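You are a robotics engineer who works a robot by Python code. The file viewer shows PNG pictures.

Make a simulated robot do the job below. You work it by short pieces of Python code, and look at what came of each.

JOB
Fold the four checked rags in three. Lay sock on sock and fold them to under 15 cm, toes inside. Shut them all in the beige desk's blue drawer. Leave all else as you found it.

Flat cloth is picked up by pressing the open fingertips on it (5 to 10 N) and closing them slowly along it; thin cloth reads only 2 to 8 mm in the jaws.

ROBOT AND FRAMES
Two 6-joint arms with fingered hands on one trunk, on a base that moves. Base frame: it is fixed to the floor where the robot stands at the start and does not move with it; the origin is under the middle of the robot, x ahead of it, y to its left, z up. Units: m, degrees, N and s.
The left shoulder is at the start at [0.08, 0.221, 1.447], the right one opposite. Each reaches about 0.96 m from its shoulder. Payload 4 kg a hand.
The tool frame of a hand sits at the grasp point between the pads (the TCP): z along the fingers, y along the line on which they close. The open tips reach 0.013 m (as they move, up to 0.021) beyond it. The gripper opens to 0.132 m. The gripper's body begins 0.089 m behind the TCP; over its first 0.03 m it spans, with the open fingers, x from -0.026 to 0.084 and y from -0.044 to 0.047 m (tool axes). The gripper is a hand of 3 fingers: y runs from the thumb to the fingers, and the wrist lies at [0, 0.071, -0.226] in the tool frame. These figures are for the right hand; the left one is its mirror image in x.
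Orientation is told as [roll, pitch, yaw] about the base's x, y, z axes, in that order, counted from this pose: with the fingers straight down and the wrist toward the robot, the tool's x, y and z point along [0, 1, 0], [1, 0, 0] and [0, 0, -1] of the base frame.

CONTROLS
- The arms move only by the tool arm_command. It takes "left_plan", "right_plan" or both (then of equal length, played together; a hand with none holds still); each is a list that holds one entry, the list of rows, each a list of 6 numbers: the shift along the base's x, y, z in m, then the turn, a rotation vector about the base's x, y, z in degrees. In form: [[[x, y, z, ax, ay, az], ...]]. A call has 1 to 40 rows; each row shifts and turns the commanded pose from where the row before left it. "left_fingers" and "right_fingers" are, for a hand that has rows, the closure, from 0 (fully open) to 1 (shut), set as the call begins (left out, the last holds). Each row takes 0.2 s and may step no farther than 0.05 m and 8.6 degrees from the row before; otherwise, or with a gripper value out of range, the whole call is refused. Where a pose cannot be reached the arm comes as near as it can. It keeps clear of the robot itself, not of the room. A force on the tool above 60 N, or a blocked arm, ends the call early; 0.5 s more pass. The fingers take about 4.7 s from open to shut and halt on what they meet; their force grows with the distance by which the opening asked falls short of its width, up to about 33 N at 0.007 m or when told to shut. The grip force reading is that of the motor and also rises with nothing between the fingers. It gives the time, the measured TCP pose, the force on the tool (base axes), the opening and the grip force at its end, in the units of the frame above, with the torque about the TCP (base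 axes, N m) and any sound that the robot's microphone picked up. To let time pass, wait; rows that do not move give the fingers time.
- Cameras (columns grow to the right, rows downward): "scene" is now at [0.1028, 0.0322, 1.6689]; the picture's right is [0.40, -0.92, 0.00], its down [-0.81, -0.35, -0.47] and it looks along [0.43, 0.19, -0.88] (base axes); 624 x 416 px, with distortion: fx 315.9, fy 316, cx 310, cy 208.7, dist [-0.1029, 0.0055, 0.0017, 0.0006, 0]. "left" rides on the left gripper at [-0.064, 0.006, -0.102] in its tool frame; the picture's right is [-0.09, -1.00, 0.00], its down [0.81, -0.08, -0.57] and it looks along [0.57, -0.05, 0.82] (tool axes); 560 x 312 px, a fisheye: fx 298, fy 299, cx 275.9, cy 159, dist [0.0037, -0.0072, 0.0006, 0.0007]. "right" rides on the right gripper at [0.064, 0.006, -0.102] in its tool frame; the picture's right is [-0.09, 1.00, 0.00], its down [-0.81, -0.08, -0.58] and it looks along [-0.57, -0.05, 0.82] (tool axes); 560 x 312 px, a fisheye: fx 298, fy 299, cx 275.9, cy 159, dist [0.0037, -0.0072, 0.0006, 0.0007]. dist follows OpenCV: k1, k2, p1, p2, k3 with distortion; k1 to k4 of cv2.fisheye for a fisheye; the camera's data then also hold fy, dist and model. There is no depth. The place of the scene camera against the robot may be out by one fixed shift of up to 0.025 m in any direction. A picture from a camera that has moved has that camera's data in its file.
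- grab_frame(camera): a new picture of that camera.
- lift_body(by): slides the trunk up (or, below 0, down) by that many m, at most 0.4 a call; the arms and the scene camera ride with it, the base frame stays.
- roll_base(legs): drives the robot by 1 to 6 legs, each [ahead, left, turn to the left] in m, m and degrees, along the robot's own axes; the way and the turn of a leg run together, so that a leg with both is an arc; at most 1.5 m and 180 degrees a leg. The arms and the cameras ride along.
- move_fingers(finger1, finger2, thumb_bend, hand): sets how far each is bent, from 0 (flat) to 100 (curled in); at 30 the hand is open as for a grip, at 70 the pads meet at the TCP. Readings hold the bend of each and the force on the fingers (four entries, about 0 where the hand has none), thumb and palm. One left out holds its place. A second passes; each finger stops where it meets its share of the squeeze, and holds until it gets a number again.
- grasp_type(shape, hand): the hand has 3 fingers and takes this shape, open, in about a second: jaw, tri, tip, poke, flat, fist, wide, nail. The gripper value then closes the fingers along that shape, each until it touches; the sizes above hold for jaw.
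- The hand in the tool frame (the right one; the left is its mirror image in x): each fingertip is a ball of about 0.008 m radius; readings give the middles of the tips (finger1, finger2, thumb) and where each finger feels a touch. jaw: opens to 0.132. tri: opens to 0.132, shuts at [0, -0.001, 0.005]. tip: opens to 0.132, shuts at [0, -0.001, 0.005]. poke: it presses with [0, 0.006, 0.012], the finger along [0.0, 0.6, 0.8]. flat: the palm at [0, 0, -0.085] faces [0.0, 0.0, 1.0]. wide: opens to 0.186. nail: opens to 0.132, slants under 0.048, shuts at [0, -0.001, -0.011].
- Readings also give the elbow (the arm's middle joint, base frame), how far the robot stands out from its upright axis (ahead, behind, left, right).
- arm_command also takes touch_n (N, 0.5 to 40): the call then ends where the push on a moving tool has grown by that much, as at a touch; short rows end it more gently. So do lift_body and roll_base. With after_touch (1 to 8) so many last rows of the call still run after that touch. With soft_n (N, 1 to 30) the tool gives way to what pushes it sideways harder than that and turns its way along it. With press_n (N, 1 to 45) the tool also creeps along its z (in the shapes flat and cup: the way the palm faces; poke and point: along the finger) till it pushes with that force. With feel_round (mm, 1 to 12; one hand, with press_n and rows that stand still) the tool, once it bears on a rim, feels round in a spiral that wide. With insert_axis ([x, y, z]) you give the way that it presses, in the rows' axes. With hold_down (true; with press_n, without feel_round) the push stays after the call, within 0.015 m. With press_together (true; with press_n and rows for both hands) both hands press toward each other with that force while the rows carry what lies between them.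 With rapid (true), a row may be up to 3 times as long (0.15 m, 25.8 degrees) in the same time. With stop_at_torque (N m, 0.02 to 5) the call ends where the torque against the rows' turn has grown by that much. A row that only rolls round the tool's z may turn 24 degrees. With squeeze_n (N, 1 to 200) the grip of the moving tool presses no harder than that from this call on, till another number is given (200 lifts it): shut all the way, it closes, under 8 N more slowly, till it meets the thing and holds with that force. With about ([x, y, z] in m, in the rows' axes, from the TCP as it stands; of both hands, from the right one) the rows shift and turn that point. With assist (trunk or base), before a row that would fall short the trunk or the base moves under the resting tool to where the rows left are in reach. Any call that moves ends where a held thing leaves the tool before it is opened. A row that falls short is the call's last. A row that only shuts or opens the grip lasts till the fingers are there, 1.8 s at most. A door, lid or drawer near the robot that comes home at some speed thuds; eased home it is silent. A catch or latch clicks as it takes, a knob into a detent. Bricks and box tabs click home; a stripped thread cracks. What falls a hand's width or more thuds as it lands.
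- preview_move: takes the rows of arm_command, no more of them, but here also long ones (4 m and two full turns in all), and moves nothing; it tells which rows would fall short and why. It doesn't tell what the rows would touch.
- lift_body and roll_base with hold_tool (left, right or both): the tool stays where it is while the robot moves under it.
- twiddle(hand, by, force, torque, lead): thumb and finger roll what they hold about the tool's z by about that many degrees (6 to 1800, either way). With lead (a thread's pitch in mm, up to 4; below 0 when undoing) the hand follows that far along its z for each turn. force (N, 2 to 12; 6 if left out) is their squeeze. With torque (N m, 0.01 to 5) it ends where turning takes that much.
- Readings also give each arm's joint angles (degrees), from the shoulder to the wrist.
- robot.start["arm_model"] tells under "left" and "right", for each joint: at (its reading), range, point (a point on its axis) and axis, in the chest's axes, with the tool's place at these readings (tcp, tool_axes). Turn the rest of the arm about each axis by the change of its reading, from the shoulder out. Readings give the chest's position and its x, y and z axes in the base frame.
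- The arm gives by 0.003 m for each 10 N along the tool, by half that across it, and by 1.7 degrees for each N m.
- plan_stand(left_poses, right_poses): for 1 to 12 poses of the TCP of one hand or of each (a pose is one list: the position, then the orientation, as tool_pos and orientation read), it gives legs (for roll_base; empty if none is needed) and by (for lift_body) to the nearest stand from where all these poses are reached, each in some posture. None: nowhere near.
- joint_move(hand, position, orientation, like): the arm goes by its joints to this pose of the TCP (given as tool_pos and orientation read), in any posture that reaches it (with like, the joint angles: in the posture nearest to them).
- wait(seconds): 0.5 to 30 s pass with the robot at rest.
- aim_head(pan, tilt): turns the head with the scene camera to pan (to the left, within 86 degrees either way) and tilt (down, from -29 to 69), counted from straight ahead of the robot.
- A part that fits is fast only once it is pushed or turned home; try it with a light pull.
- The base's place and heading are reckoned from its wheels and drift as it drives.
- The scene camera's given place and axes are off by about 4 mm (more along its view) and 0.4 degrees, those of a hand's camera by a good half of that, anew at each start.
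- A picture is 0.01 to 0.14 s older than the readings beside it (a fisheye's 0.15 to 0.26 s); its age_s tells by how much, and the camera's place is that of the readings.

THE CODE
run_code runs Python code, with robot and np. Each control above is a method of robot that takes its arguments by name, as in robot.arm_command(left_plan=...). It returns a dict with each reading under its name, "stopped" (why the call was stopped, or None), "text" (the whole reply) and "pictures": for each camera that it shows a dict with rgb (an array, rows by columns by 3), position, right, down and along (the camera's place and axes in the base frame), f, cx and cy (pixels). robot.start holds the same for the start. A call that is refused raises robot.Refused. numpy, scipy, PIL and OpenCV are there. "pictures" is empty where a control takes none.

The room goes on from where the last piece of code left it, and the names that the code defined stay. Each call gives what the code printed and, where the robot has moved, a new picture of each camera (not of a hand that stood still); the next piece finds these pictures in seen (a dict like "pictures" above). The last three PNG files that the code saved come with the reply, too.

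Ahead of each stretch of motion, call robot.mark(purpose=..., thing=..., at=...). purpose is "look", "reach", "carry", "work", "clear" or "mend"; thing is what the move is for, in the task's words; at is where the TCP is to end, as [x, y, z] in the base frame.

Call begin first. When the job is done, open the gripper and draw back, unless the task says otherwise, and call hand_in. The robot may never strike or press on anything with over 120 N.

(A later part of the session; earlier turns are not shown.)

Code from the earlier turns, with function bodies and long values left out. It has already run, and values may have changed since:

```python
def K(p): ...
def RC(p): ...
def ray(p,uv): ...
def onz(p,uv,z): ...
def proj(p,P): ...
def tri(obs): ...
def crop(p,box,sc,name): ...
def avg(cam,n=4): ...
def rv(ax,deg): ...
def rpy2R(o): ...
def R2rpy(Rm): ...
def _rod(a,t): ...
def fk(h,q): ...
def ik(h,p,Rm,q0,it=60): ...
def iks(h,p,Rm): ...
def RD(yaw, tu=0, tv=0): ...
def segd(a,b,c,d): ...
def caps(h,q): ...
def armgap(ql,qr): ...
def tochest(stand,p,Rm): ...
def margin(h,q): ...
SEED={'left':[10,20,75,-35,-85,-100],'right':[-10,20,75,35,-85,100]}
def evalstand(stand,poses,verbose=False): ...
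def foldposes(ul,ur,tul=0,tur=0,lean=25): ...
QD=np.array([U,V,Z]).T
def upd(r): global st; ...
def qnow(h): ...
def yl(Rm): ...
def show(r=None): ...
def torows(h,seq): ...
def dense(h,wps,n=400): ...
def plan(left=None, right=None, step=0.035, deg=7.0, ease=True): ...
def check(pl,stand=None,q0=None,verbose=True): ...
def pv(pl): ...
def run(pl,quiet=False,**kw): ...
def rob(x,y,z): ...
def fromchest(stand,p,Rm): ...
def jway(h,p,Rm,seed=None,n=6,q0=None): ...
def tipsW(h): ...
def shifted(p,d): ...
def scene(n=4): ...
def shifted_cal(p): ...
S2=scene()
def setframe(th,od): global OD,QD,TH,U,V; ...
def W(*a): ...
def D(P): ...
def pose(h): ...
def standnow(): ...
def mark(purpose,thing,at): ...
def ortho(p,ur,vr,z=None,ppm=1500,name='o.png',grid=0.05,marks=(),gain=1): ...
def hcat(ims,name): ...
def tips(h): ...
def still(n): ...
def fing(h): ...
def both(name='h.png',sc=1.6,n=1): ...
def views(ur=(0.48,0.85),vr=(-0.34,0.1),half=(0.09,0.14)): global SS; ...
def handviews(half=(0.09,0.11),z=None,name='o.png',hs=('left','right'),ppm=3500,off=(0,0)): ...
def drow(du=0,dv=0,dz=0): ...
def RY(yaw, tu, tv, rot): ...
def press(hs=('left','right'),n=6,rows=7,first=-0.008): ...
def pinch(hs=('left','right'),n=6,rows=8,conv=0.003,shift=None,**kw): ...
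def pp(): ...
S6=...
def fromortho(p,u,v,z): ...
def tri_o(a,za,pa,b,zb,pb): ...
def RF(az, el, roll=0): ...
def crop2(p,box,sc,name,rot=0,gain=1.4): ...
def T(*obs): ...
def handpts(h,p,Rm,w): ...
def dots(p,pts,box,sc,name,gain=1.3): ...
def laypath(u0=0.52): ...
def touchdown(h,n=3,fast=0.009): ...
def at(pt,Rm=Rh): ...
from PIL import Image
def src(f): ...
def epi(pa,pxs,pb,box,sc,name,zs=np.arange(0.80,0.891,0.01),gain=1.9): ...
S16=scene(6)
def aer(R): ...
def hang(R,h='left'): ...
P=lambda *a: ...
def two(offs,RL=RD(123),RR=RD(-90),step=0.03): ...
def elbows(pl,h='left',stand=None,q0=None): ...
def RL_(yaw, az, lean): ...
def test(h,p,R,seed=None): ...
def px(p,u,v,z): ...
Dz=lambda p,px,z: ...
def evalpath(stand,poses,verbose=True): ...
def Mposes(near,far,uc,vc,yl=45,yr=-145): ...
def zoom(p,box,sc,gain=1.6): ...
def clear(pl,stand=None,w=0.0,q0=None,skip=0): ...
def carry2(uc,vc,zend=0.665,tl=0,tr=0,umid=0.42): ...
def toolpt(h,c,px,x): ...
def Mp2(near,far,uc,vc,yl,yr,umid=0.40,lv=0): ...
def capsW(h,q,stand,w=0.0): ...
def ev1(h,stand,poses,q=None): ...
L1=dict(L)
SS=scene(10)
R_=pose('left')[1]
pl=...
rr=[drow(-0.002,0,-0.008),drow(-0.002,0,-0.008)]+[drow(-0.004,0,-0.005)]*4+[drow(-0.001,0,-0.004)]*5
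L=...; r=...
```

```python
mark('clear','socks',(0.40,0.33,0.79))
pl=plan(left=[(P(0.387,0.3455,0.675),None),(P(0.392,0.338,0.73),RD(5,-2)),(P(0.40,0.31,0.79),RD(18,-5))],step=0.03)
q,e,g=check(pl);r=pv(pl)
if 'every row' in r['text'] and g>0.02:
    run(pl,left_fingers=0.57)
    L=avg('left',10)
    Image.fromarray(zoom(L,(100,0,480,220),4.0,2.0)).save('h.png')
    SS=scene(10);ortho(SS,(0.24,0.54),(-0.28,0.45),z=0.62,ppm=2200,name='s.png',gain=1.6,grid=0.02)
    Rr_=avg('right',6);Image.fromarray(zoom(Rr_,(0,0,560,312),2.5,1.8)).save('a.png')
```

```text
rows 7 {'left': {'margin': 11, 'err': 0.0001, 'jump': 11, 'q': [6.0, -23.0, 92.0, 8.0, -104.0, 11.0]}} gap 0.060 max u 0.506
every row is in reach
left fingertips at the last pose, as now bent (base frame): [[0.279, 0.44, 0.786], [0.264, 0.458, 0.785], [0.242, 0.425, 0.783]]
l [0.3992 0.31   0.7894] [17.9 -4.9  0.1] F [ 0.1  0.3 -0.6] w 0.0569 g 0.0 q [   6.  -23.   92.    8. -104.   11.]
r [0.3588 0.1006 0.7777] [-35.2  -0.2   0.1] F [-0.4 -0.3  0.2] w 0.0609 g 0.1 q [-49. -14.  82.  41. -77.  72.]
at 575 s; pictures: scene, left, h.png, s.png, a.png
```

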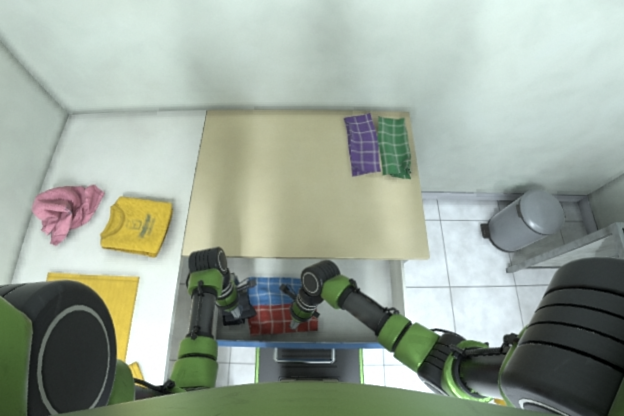

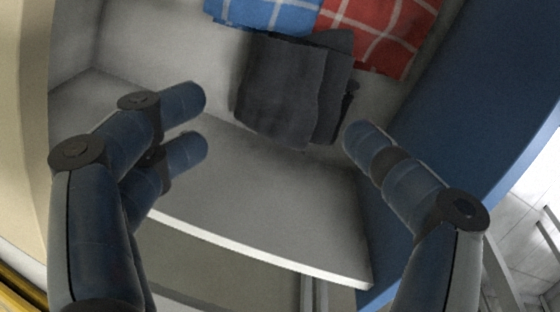

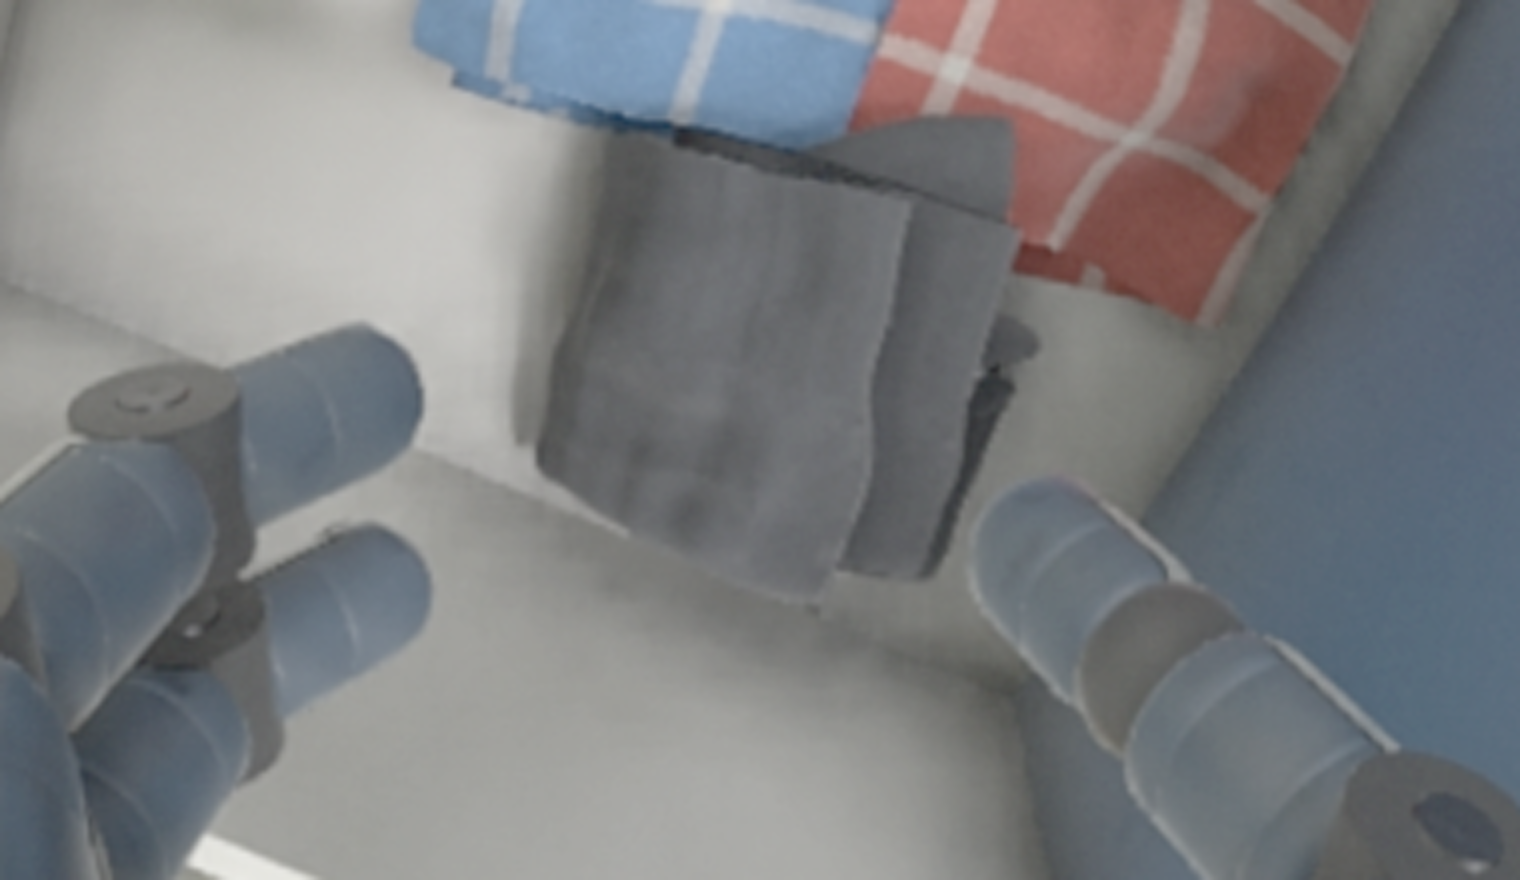

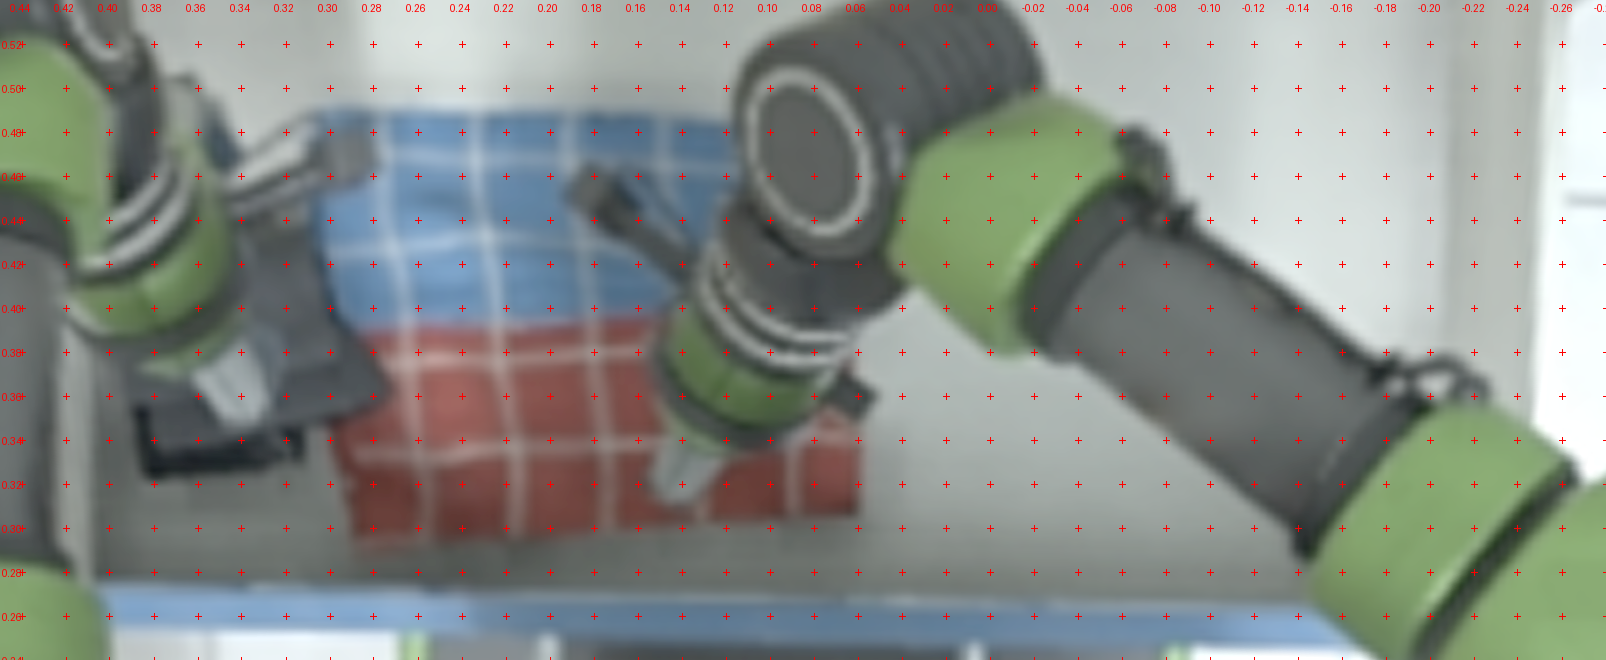

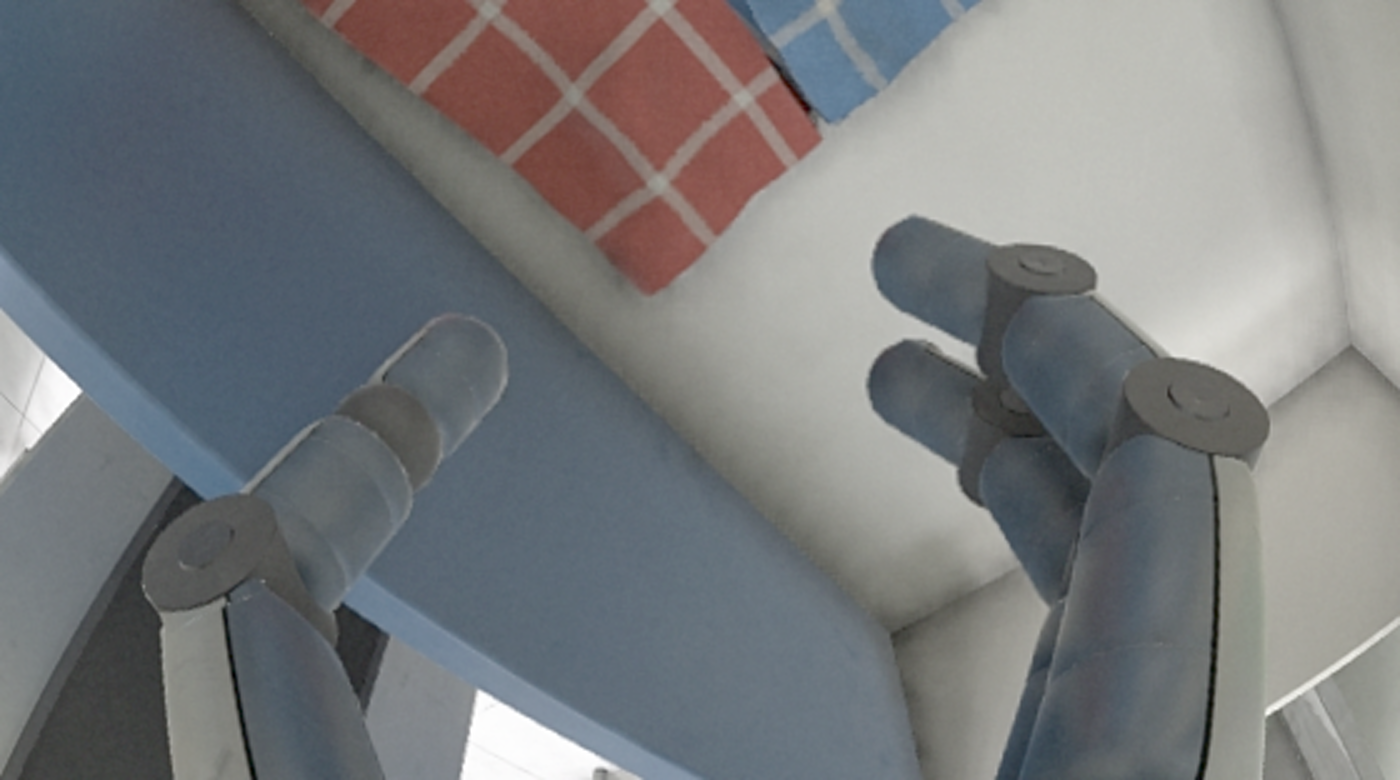

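```python
names=[k for k,v in globals().items() if isinstance(v,dict) and 'rgb' in v and 'position' in v]
for k in names:
    v=globals()[k];print(k,v['rgb'].shape,D(v['position']).round(2),end=' | ')
import os,glob
print();print(sorted(glob.glob('*.png'),key=os.path.getmtime))
for px in [(358,253),(541,138)]: print(Dz(Rr_,px,0.611).round(3))
print(Dz(Rr_,(508,285),0.75).round(3),Dz(Rr_,(559,248),0.75).round(3))
```

```text
S (416, 624, 3) [ 0.11 -0.01  1.67] | L (312, 560, 3) [0.42 0.25 0.89] | R (312, 560, 3) [ 0.36 -0.03  0.88] | S1 (416, 624, 3) [ 0.11 -0.01  1.67] | Sc (416, 624, 3) [ 0.11 -0.02  1.68] | S2 (416, 624, 3) [ 0.31 -0.13  1.68] | L2 (312, 560, 3) [0.66 0.14 1.  ] | R2 (312, 560, 3) [ 0.66 -0.39  1.  ] | S3 (416, 624, 3) [ 0.31 -0.13  1.68] | SS (416, 624, 3) [0.27 0.09 1.76] | S4 (416, 624, 3) [ 0.31 -0.13  1.68] | R4 (312, 560, 3) [ 0.81 -0.27  1.13] | L4 (312, 560, 3) [ 0.66 -0.22  1.12] | S5 (416, 624, 3) [0.5  0.06 1.67] | S6 (416, 624, 3) [0.5  0.06 1.67] | R6 (312, 560, 3) [ 0.79 -0.22  0.99] | L6 (312, 560, 3) [1.04 0.29 1.05] | S7 (416, 624, 3) [0.5  0.06 1.67] | S8 (416, 624, 3) [0.5  0.06 1.67] | R8 (312, 560, 3) [ 0.86 -0.28  1.05] | L8 (312, 560, 3) [0.93 0.21 1.35] | S9 (416, 624, 3) [0.5  0.06 1.67] | R9 (312, 560, 3) [ 0.91 -0.01  0.96] | Lw (312, 560, 3) [0.13 0.03 0.79] | Rw (312, 560, 3) [ 0.39 -0.24  1.03] | S10 (416, 624, 3) [ 0.31 -0.13  1.68] | S11 (416, 624, 3) [0.5  0.06 1.67] | R11 (312, 560, 3) [ 0.8  -0.02  0.99] | L11 (312, 560, 3) [0.83 0.26 0.98] | L12 (312, 560, 3) [1.04 0.28 1.  ] | S12 (416, 624, 3) [0.5  0.06 1.67] | R12 (312, 560, 3) [ 0.89 -0.23  1.03] | L13 (312, 560, 3) [1.04 0.28 1.  ] | S13 (416, 624, 3) [0.5  0.06 1.67] | R13 (312, 560, 3) [ 0.89 -0.23  1.03] | L14 (312, 560, 3) [1.05 0.31 0.94] | R14 (312, 560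, 3) [ 0.89 -0.23  1.03] | L15 (312, 560, 3) [1.05 0.31 0.94] | S16 (416, 624, 3) [0.5  0.06 1.67] | R16 (312, 560, 3) [ 0.86 -0.28  1.05] | L16 (312, 560, 3) [0.93 0.21 1.35] | S17 (416, 624, 3) [ 0.3  -0.13  1.67] | R17 (312, 560, 3) [ 0.77 -0.52  1.02] | L17 (312, 560, 3) [ 0.76 -0.06  1.25] | S18 (416, 624, 3) [ 0.3  -0.13  1.67] | R18 (312, 560, 3) [ 0.77 -0.52  1.02] | L18 (312, 560, 3) [ 0.79 -0.03  1.32] | S19 (416, 624, 3) [ 0.3  -0.13  1.67] | R19 (312, 560, 3) [ 0.71 -0.21  0.99] | L19 (312, 560, 3) [ 0.79 -0.03  1.32] | S20 (416, 624, 3) [ 0.3  -0.13  1.67] | R20 (312, 560, 3) [ 0.76 -0.16  0.95] | R21 (312, 560, 3) [ 0.76 -0.16  0.95] | S21 (416, 624, 3) [ 0.3  -0.13  1.67] | S22 (416, 624, 3) [ 0.3  -0.13  1.67] | R22 (312, 560, 3) [ 0.73 -0.34  1.19] | L22 (312, 560, 3) [0.72 0.03 1.23] | S23 (416, 624, 3) [ 0.3  -0.13  1.67] | Sw (416, 624, 3) [ 0.3  -0.13  1.67] | S24 (416, 624, 3) [ 0.3  -0.13  1.67] | S30 (416, 624, 3) [ 0.27 -0.13  1.67] | Rr_ (312, 560, 3) [0.4  0.15 0.88] | L1 (312, 560, 3) [0.39 0.28 0.73] | 
['r.png', 'l.png', 'L13.png', 'S13.png', 'R13.png', 'b.png', 'c.png', 'o.png', 'h.png', 's.png', 'a.png']
[ 0.26  -0.209  0.611]
[ 0.593 -0.217  0.611]
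[ 0.437 -0.257  0.75 ] [ 0.521 -0.252  0.75 ]
at 575 s; pictures: none, as the robot has not moved
```

```python
ims=[ortho(S6,(0.52,1.08),(0.05,0.50),z=0.803,ppm=1400,name=None,gain=1.8),ortho(S16,(0.52,1.08),(0.05,0.50),z=0.803,ppm=1400,name=None,gain=1.8)]
hcat(ims,'a.png')
L=avg('left',16)
a=zoom(L,(290,10,400,170),7,1.0).astype(np.float32);a=np.clip((a-10)/(90-10),0,1)**0.8*255
Image.fromarray(a.astype(np.uint8)).save('h.png')
Image.open('c.png').save('o.png')
```

```text
at 575 s; pictures: a.png, h.png, o.png
```

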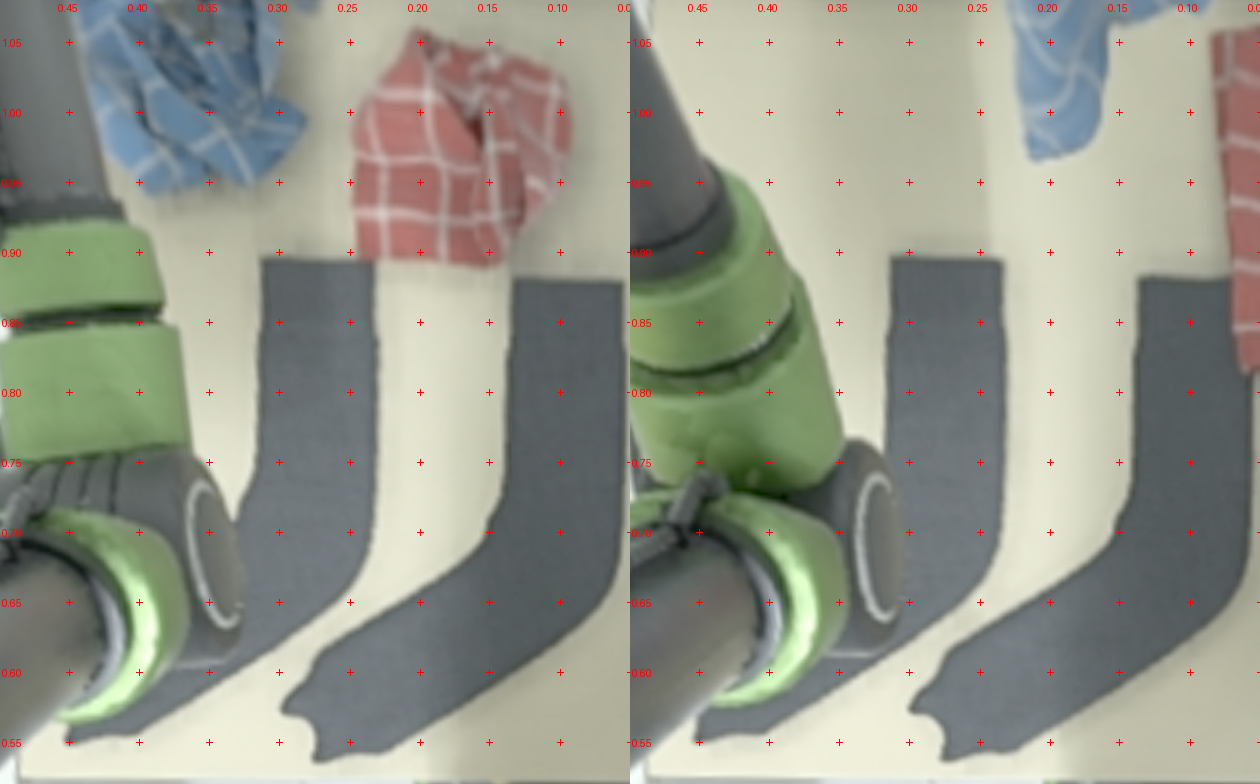

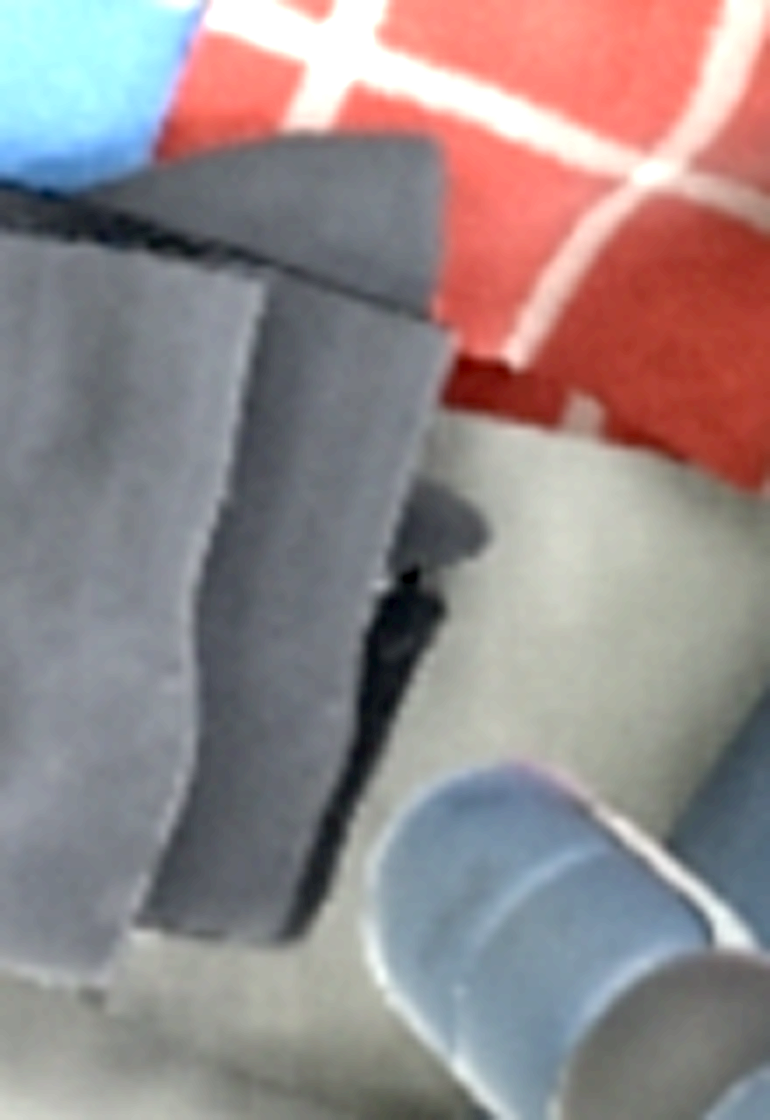

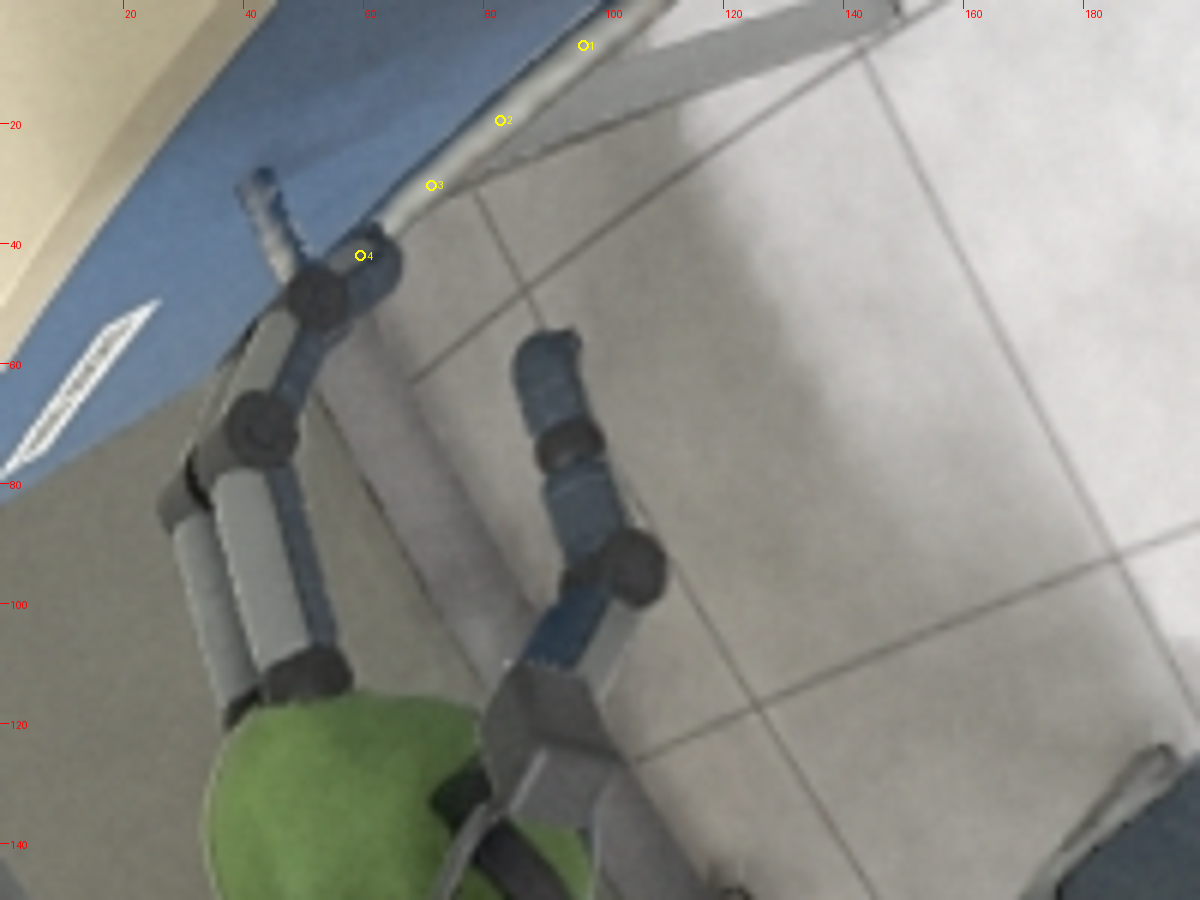

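```python
for s in [(0.17,-0.16,0,1.447),(0.185,-0.16,0,1.447),(0.18,-0.155,0,1.43),(0.19,-0.165,0,1.447),(0.18,-0.16,0,1.46)]:
    e1=evalpath(s,Mp2((0.56,-0.17),(0.72,-0.15),0.428,-0.065,62,-115,0.425),False)
    e2=evalpath(s,Mp2((0.56,-0.222),(0.71,-0.222),0.348,-0.07,55,-122,0.41),False)
    o=[]
    for p,y in (((0.853,-0.112,0.817),-115),((0.853,-0.112,0.865),-115),((0.85,-0.222,0.817),-122)):
        q,err=ik('right',*tochest(s,P(*p),RD(y)),SEED['right'],it=80);o.append((round(err,4),int(q[2])))
    print(s,e1,e2,o)
SS=scene(6);Image.fromarray(zoom(SS,(312,100,624,416),3.5,1.0)).save('a.png')
ortho(S2,(-0.3,0.9),(-1.1,0.1),z=0.0,ppm=700,name='s.png',grid=0.1)
```

```text
(0.17, -0.16, 0, 1.447) (15, np.float64(0.224), np.float64(0.05)) (16, np.float64(0.231), np.float64(0.04)) [(np.float64(0.0131), 2), (np.float64(0.0001), 34), (np.float64(0.0), 38)]
(0.185, -0.16, 0, 1.447) (16, np.float64(0.225), np.float64(0.05)) (18, np.float64(0.238), np.float64(0.04)) [(np.float64(0.0002), 16), (np.float64(0.0), 43), (np.float64(0.0002), 46)]
(0.18, -0.155, 0, 1.43) (13, np.float64(0.231), np.float64(0.05)) (8, np.float64(0.239), np.float64(0.04)) [(np.float64(0.0), 28), (np.float64(0.0), 46), (np.float64(0.0001), 49)]
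(0.19, -0.165, 0, 1.447) (17, np.float64(0.218), np.float64(0.05)) (19, np.float64(0.237), np.float64(0.04)) [(np.float64(0.0001), 22), (np.float64(0.0), 44), (np.float64(0.0001), 48)]
(0.18, -0.16, 0, 1.46) (18, np.float64(0.224), np.float64(0.05)) (19, np.float64(0.227), np.float64(0.04)) [(np.float64(0.0125), 2), (np.float64(0.0001), 35), (np.float64(0.0), 39)]
at 575 s; pictures: a.png, s.png
```

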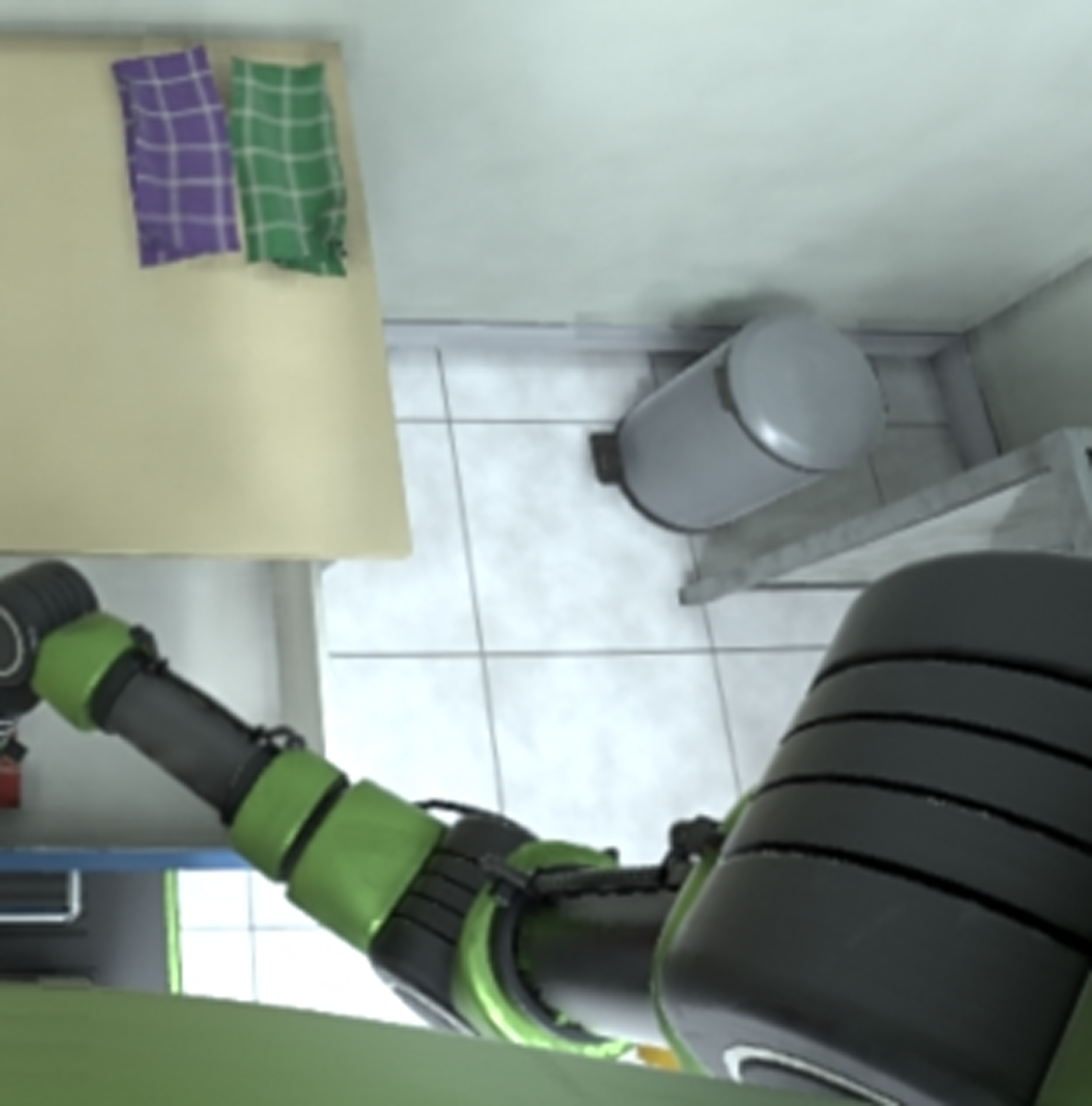

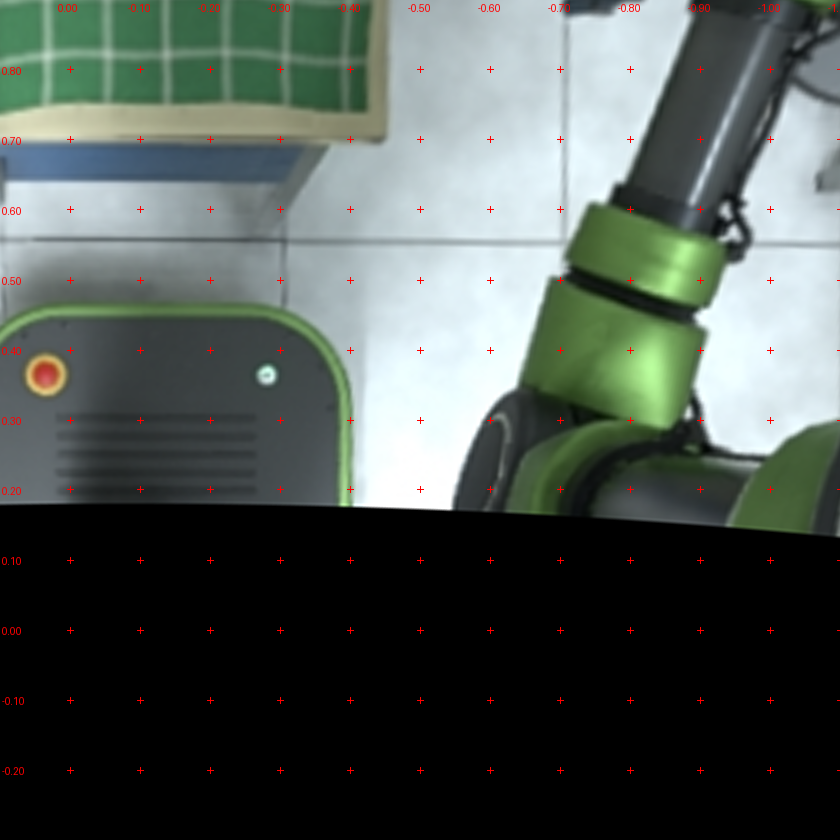

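```python
mark('reach','purple rag',(0.853,-0.112,0.817))
s=standnow();d=rv([0,0,1],-s[2])@np.array([0.19-s[0],-0.165-s[1],0])
r=upd(robot.roll_base(legs=[[float(d[0]),float(d[1]),0]]));show(r);print(standnow())
pl=plan(left=[(P(0.45,0.05,0.87),RD(35,-7)),(P(0.54,0.05,0.935),RD(55,-8)),(P(0.61,0.045,0.96),RD(68,-4)),(P(0.66,0.04,0.965),RD(72))],
        right=[(P(0.42,-0.155,0.86),RD(-48,-3)),(P(0.53,-0.145,0.93),RD(-75)),(P(0.72,-0.125,0.96),RD(-104)),(P(0.853,-0.112,0.955),RD(-115))])
q,e,g=check(pl);clear(pl,w=0.055);r=pv(pl)
```

```text
l [0.4193 0.0464 0.7902] [17.7 -4.9 -0.1] F [-0.   0.4  0. ] w 0.0569 g 0.0 q [   7.  -23.   92.    8. -104.   10.]
r [ 0.3782 -0.1628  0.7777] [-35.4  -0.3  -0.2] F [-0.1 -0.8  0.3] w 0.0609 g 0.0 q [-49. -14.  82.  41. -77.  72.]
(0.19017208425686175, -0.17784918263662797, -0.3423319317631856, 1.5374)
rows 18 {'left': {'margin': 0, 'err': 0.0174, 'jump': 7, 'q': [9.0, 5.0, 95.0, 39.0, -115.0, 75.0]}, 'right': {'margin': 32, 'err': 0.0001, 'jump': 11, 'q': [-22.0, 39.0, 41.0, 33.0, -54.0, 124.0]}} gap 0.063 max u 0.930
{}
left hand would fall short: row 6, 10 (row 6: joint 5 at its end (1 is at the shoulder); short by 0.021 m and 3.0 degrees; another posture of the arm reaches the last pose; with assist the robot looks for a place from which the rows are in reach)
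left fingertips at the last pose, as now bent (base frame): [[0.606, 0.321, 0.958], [0.582, 0.319, 0.958], [0.599, 0.246, 0.959]]
right fingertips at the last pose, as now bent (base frame): [[0.841, 0.172, 0.949], [0.817, 0.174, 0.949], [0.834, 0.252, 0.951]]
at 577 s; pictures: scene, right, left
```

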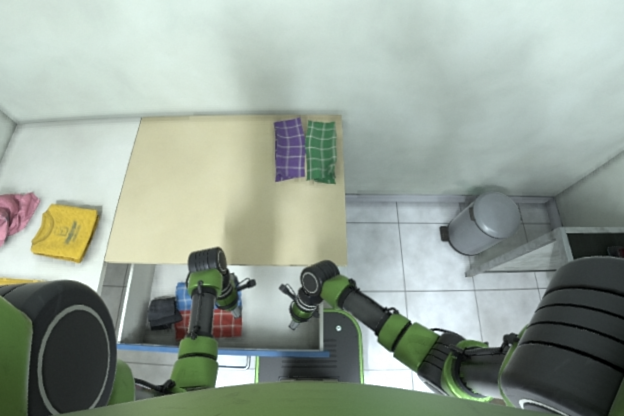

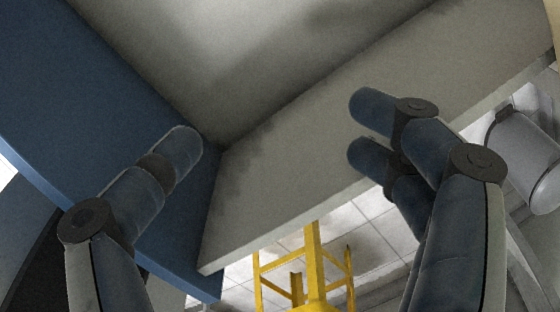

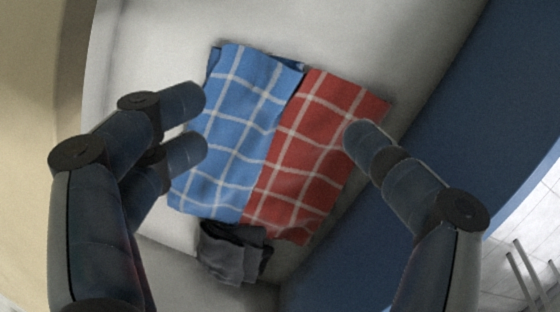

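```python
L=avg('left',24)
a=zoom(L,(180,200,300,300),10,1.0).astype(np.float32);a=np.clip((a-5)/(95-5),0,1)**0.75*255
Image.fromarray(a.astype(np.uint8)).save('h.png')
ortho(L,(0.26,0.52),(0.02,0.44),z=0.615,ppm=3200,name='o.png',grid=0.02,gain=1.8)
SS=scene(10);ortho(SS,(0.24,0.54),(-0.28,0.45),z=0.625,ppm=2200,name='s.png',gain=1.6,grid=0.02)
Rr_=avg('right',4)
print(Dz(Rr_,(222,150),0.611).round(3),Dz(Rr_,(430,5),0.611).round(3),Dz(Rr_,(197,270),0.75).round(3),Dz(Rr_,(545,52),0.75).round(3))
s=standnow()
for y in (-115,-122,-128):
  for tu in (0,-2):
    q,err=ik('right',*tochest((s[0],s[1],s[2],1.447),P(0.85,-0.112,0.815),RD(y,tu)),SEED['right'],it=80);print(y,tu,round(err,4),q.round())
```

```text
[ 0.262 -0.209  0.611] [ 0.522 -0.218  0.611] [ 0.244 -0.223  0.75 ] [ 0.53  -0.229  0.75 ]
-115 0 0.0008 [-22.  50.  12.  44. -39. 108.]
-115 -2 0.0001 [-23.  43.  25.  39. -42. 113.]
-122 0 0.0001 [-23.  44.  24.  36. -39. 122.]
-122 -2 0.0001 [-23.  41.  30.  34. -40. 124.]
-128 0 0.0001 [-24.  42.  28.  30. -38. 132.]
-128 -2 0.0 [-24.  39.  33.  29. -38. 133.]
at 577 s; pictures: h.png, o.png, s.png
```

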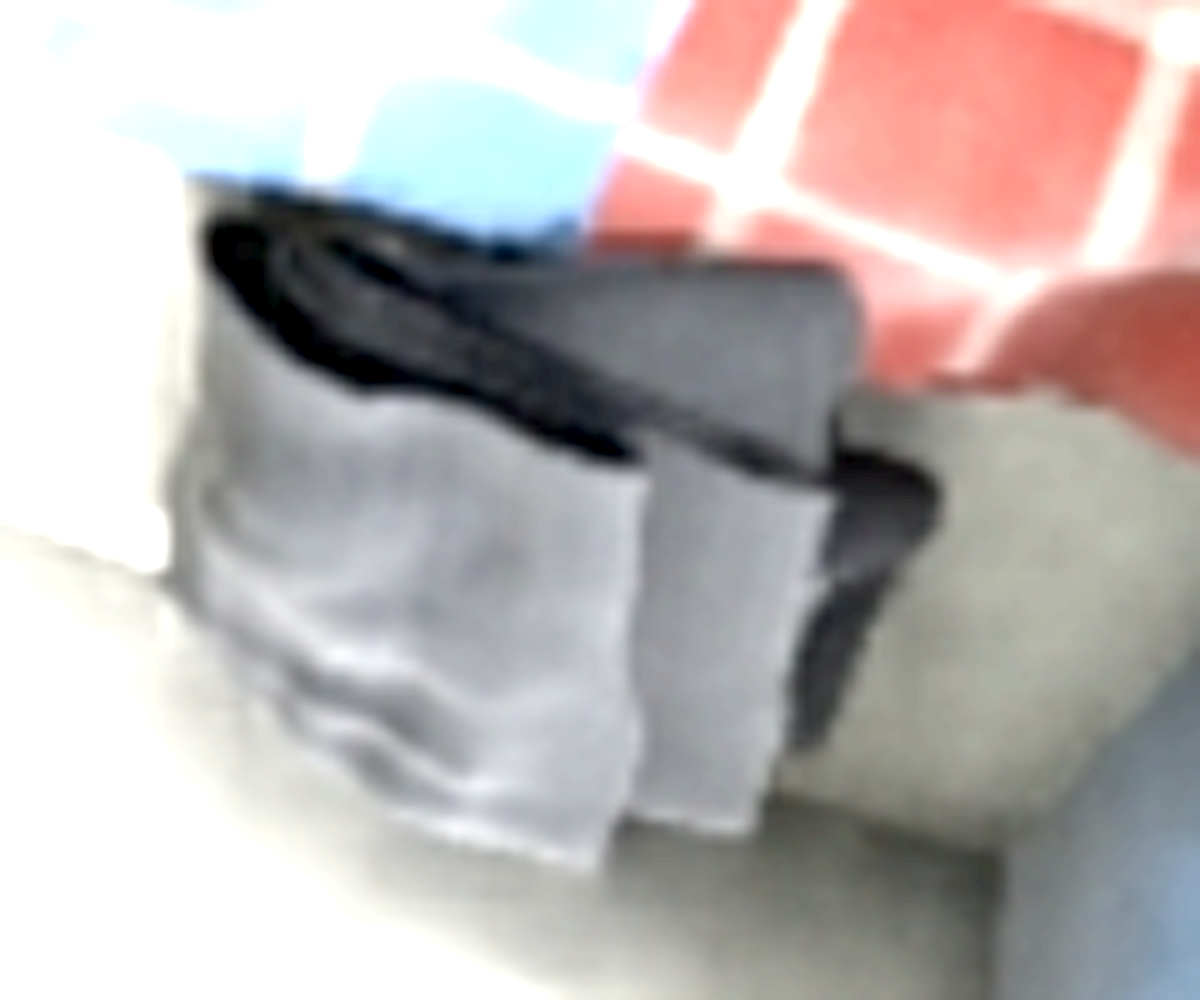

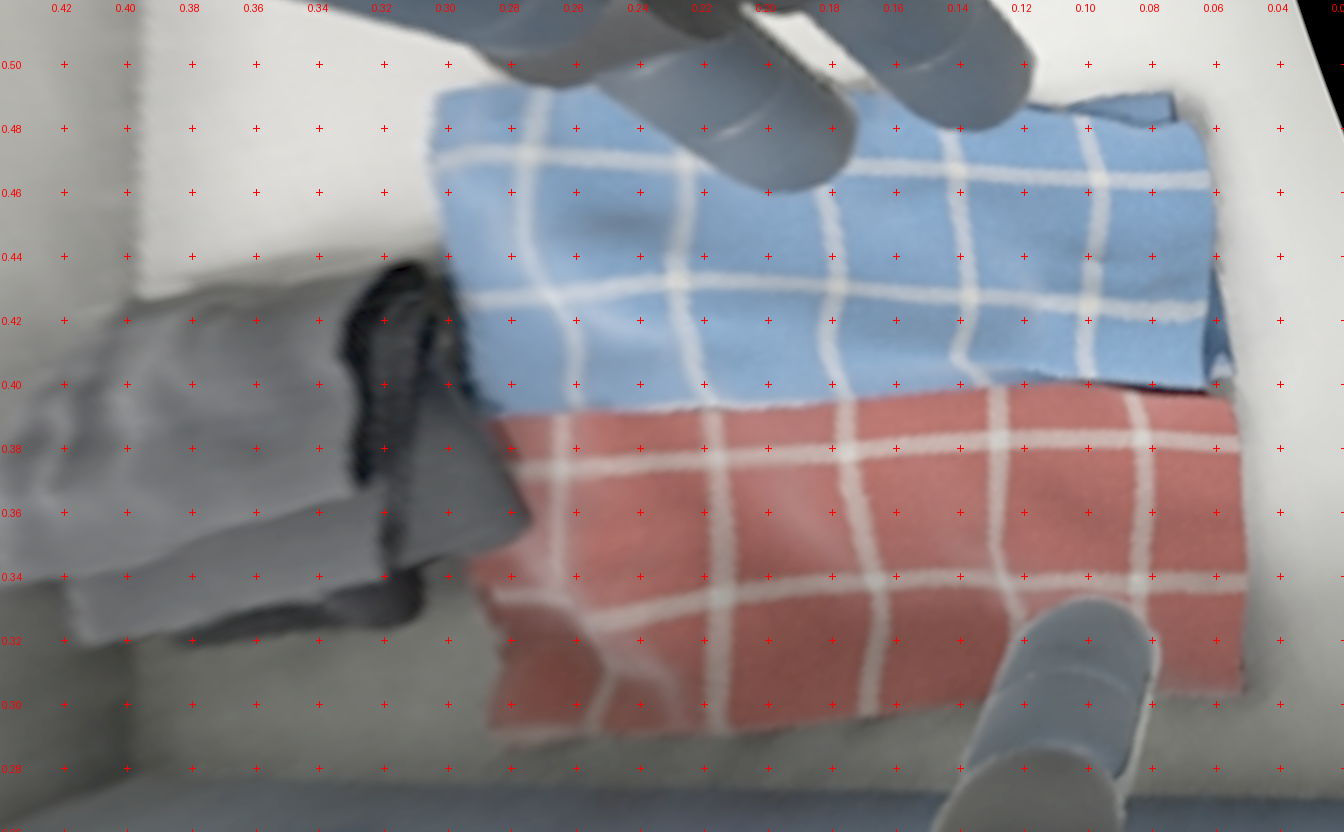

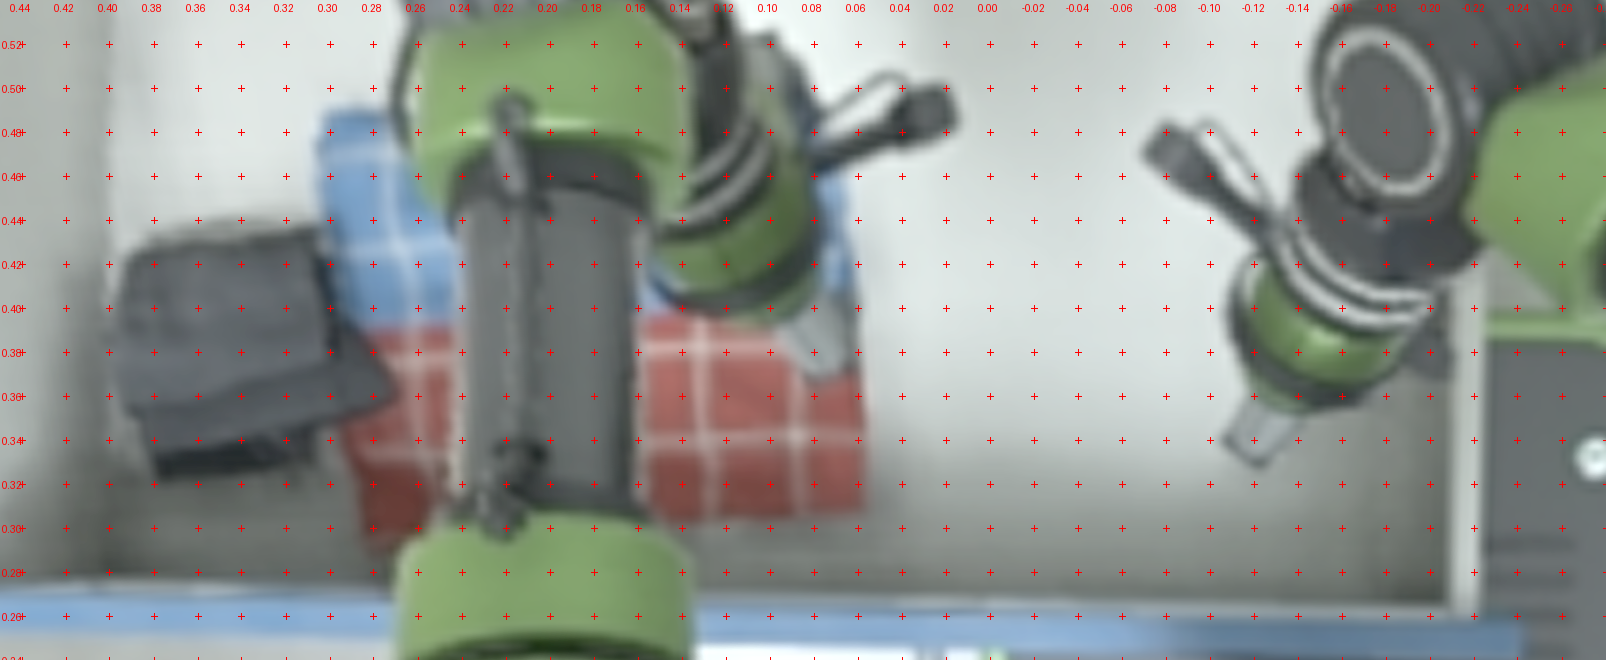

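```python
pl=plan(left=[(P(0.445,0.04,0.86),RD(42,-10)),(P(0.53,0.03,0.925),RD(66,-12)),(P(0.60,0.025,0.95),RD(76,-7)),(P(0.65,0.03,0.96),RD(78,-3))],
        right=[(P(0.42,-0.155,0.86),RD(-48,-3)),(P(0.53,-0.145,0.93),RD(-76)),(P(0.72,-0.125,0.96),RD(-107)),(P(0.851,-0.112,0.955),RD(-120))])
q,e,g=check(pl);clear(pl,w=0.055);r=pv(pl)
if 'every row' in r['text'] and g>0.02:
    run(pl,quiet=True,left_fingers=0.57,right_fingers=0.57)
    r=upd(robot.lift_body(by=-0.09));show(r);print(standnow())
    handviews(half=(0.08,0.1),hs=('right',),ppm=4500,z=0.806)
```

```text
rows 18 {'left': {'margin': 6, 'err': 0.0001, 'jump': 7, 'q': [9.0, 1.0, 99.0, 40.0, -109.0, 79.0]}, 'right': {'margin': 33, 'err': 0.0001, 'jump': 11, 'q': [-23.0, 38.0, 44.0, 30.0, -53.0, 130.0]}} gap 0.061 max u 0.925
{}
every row is in reach
left fingertips at the last pose, as now bent (base frame): [[0.597, 0.309, 0.954], [0.573, 0.305, 0.953], [0.597, 0.233, 0.954]]
right fingertips at the last pose, as now bent (base frame): [[0.835, 0.171, 0.949], [0.811, 0.174, 0.949], [0.835, 0.251, 0.951]]
l [0.6508 0.0333 0.8698] [78.  -3.3  0.1] F [0.3 0.3 0.4] w 0.0569 g 0.0 q [   8.    0.  100.   40. -108.   79.]
r [ 0.8517 -0.1087  0.8658] [-119.7    0.1    0.3] F [-0.3 -0.3  0.5] w 0.0565 g 0.0 q [-22.  36.  48.  29. -54. 131.]
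(0.1935981532586317, -0.16855875470272141, -0.3423319317631856, 1.4468)
at 583 s; pictures: scene, right, left, o.png
```

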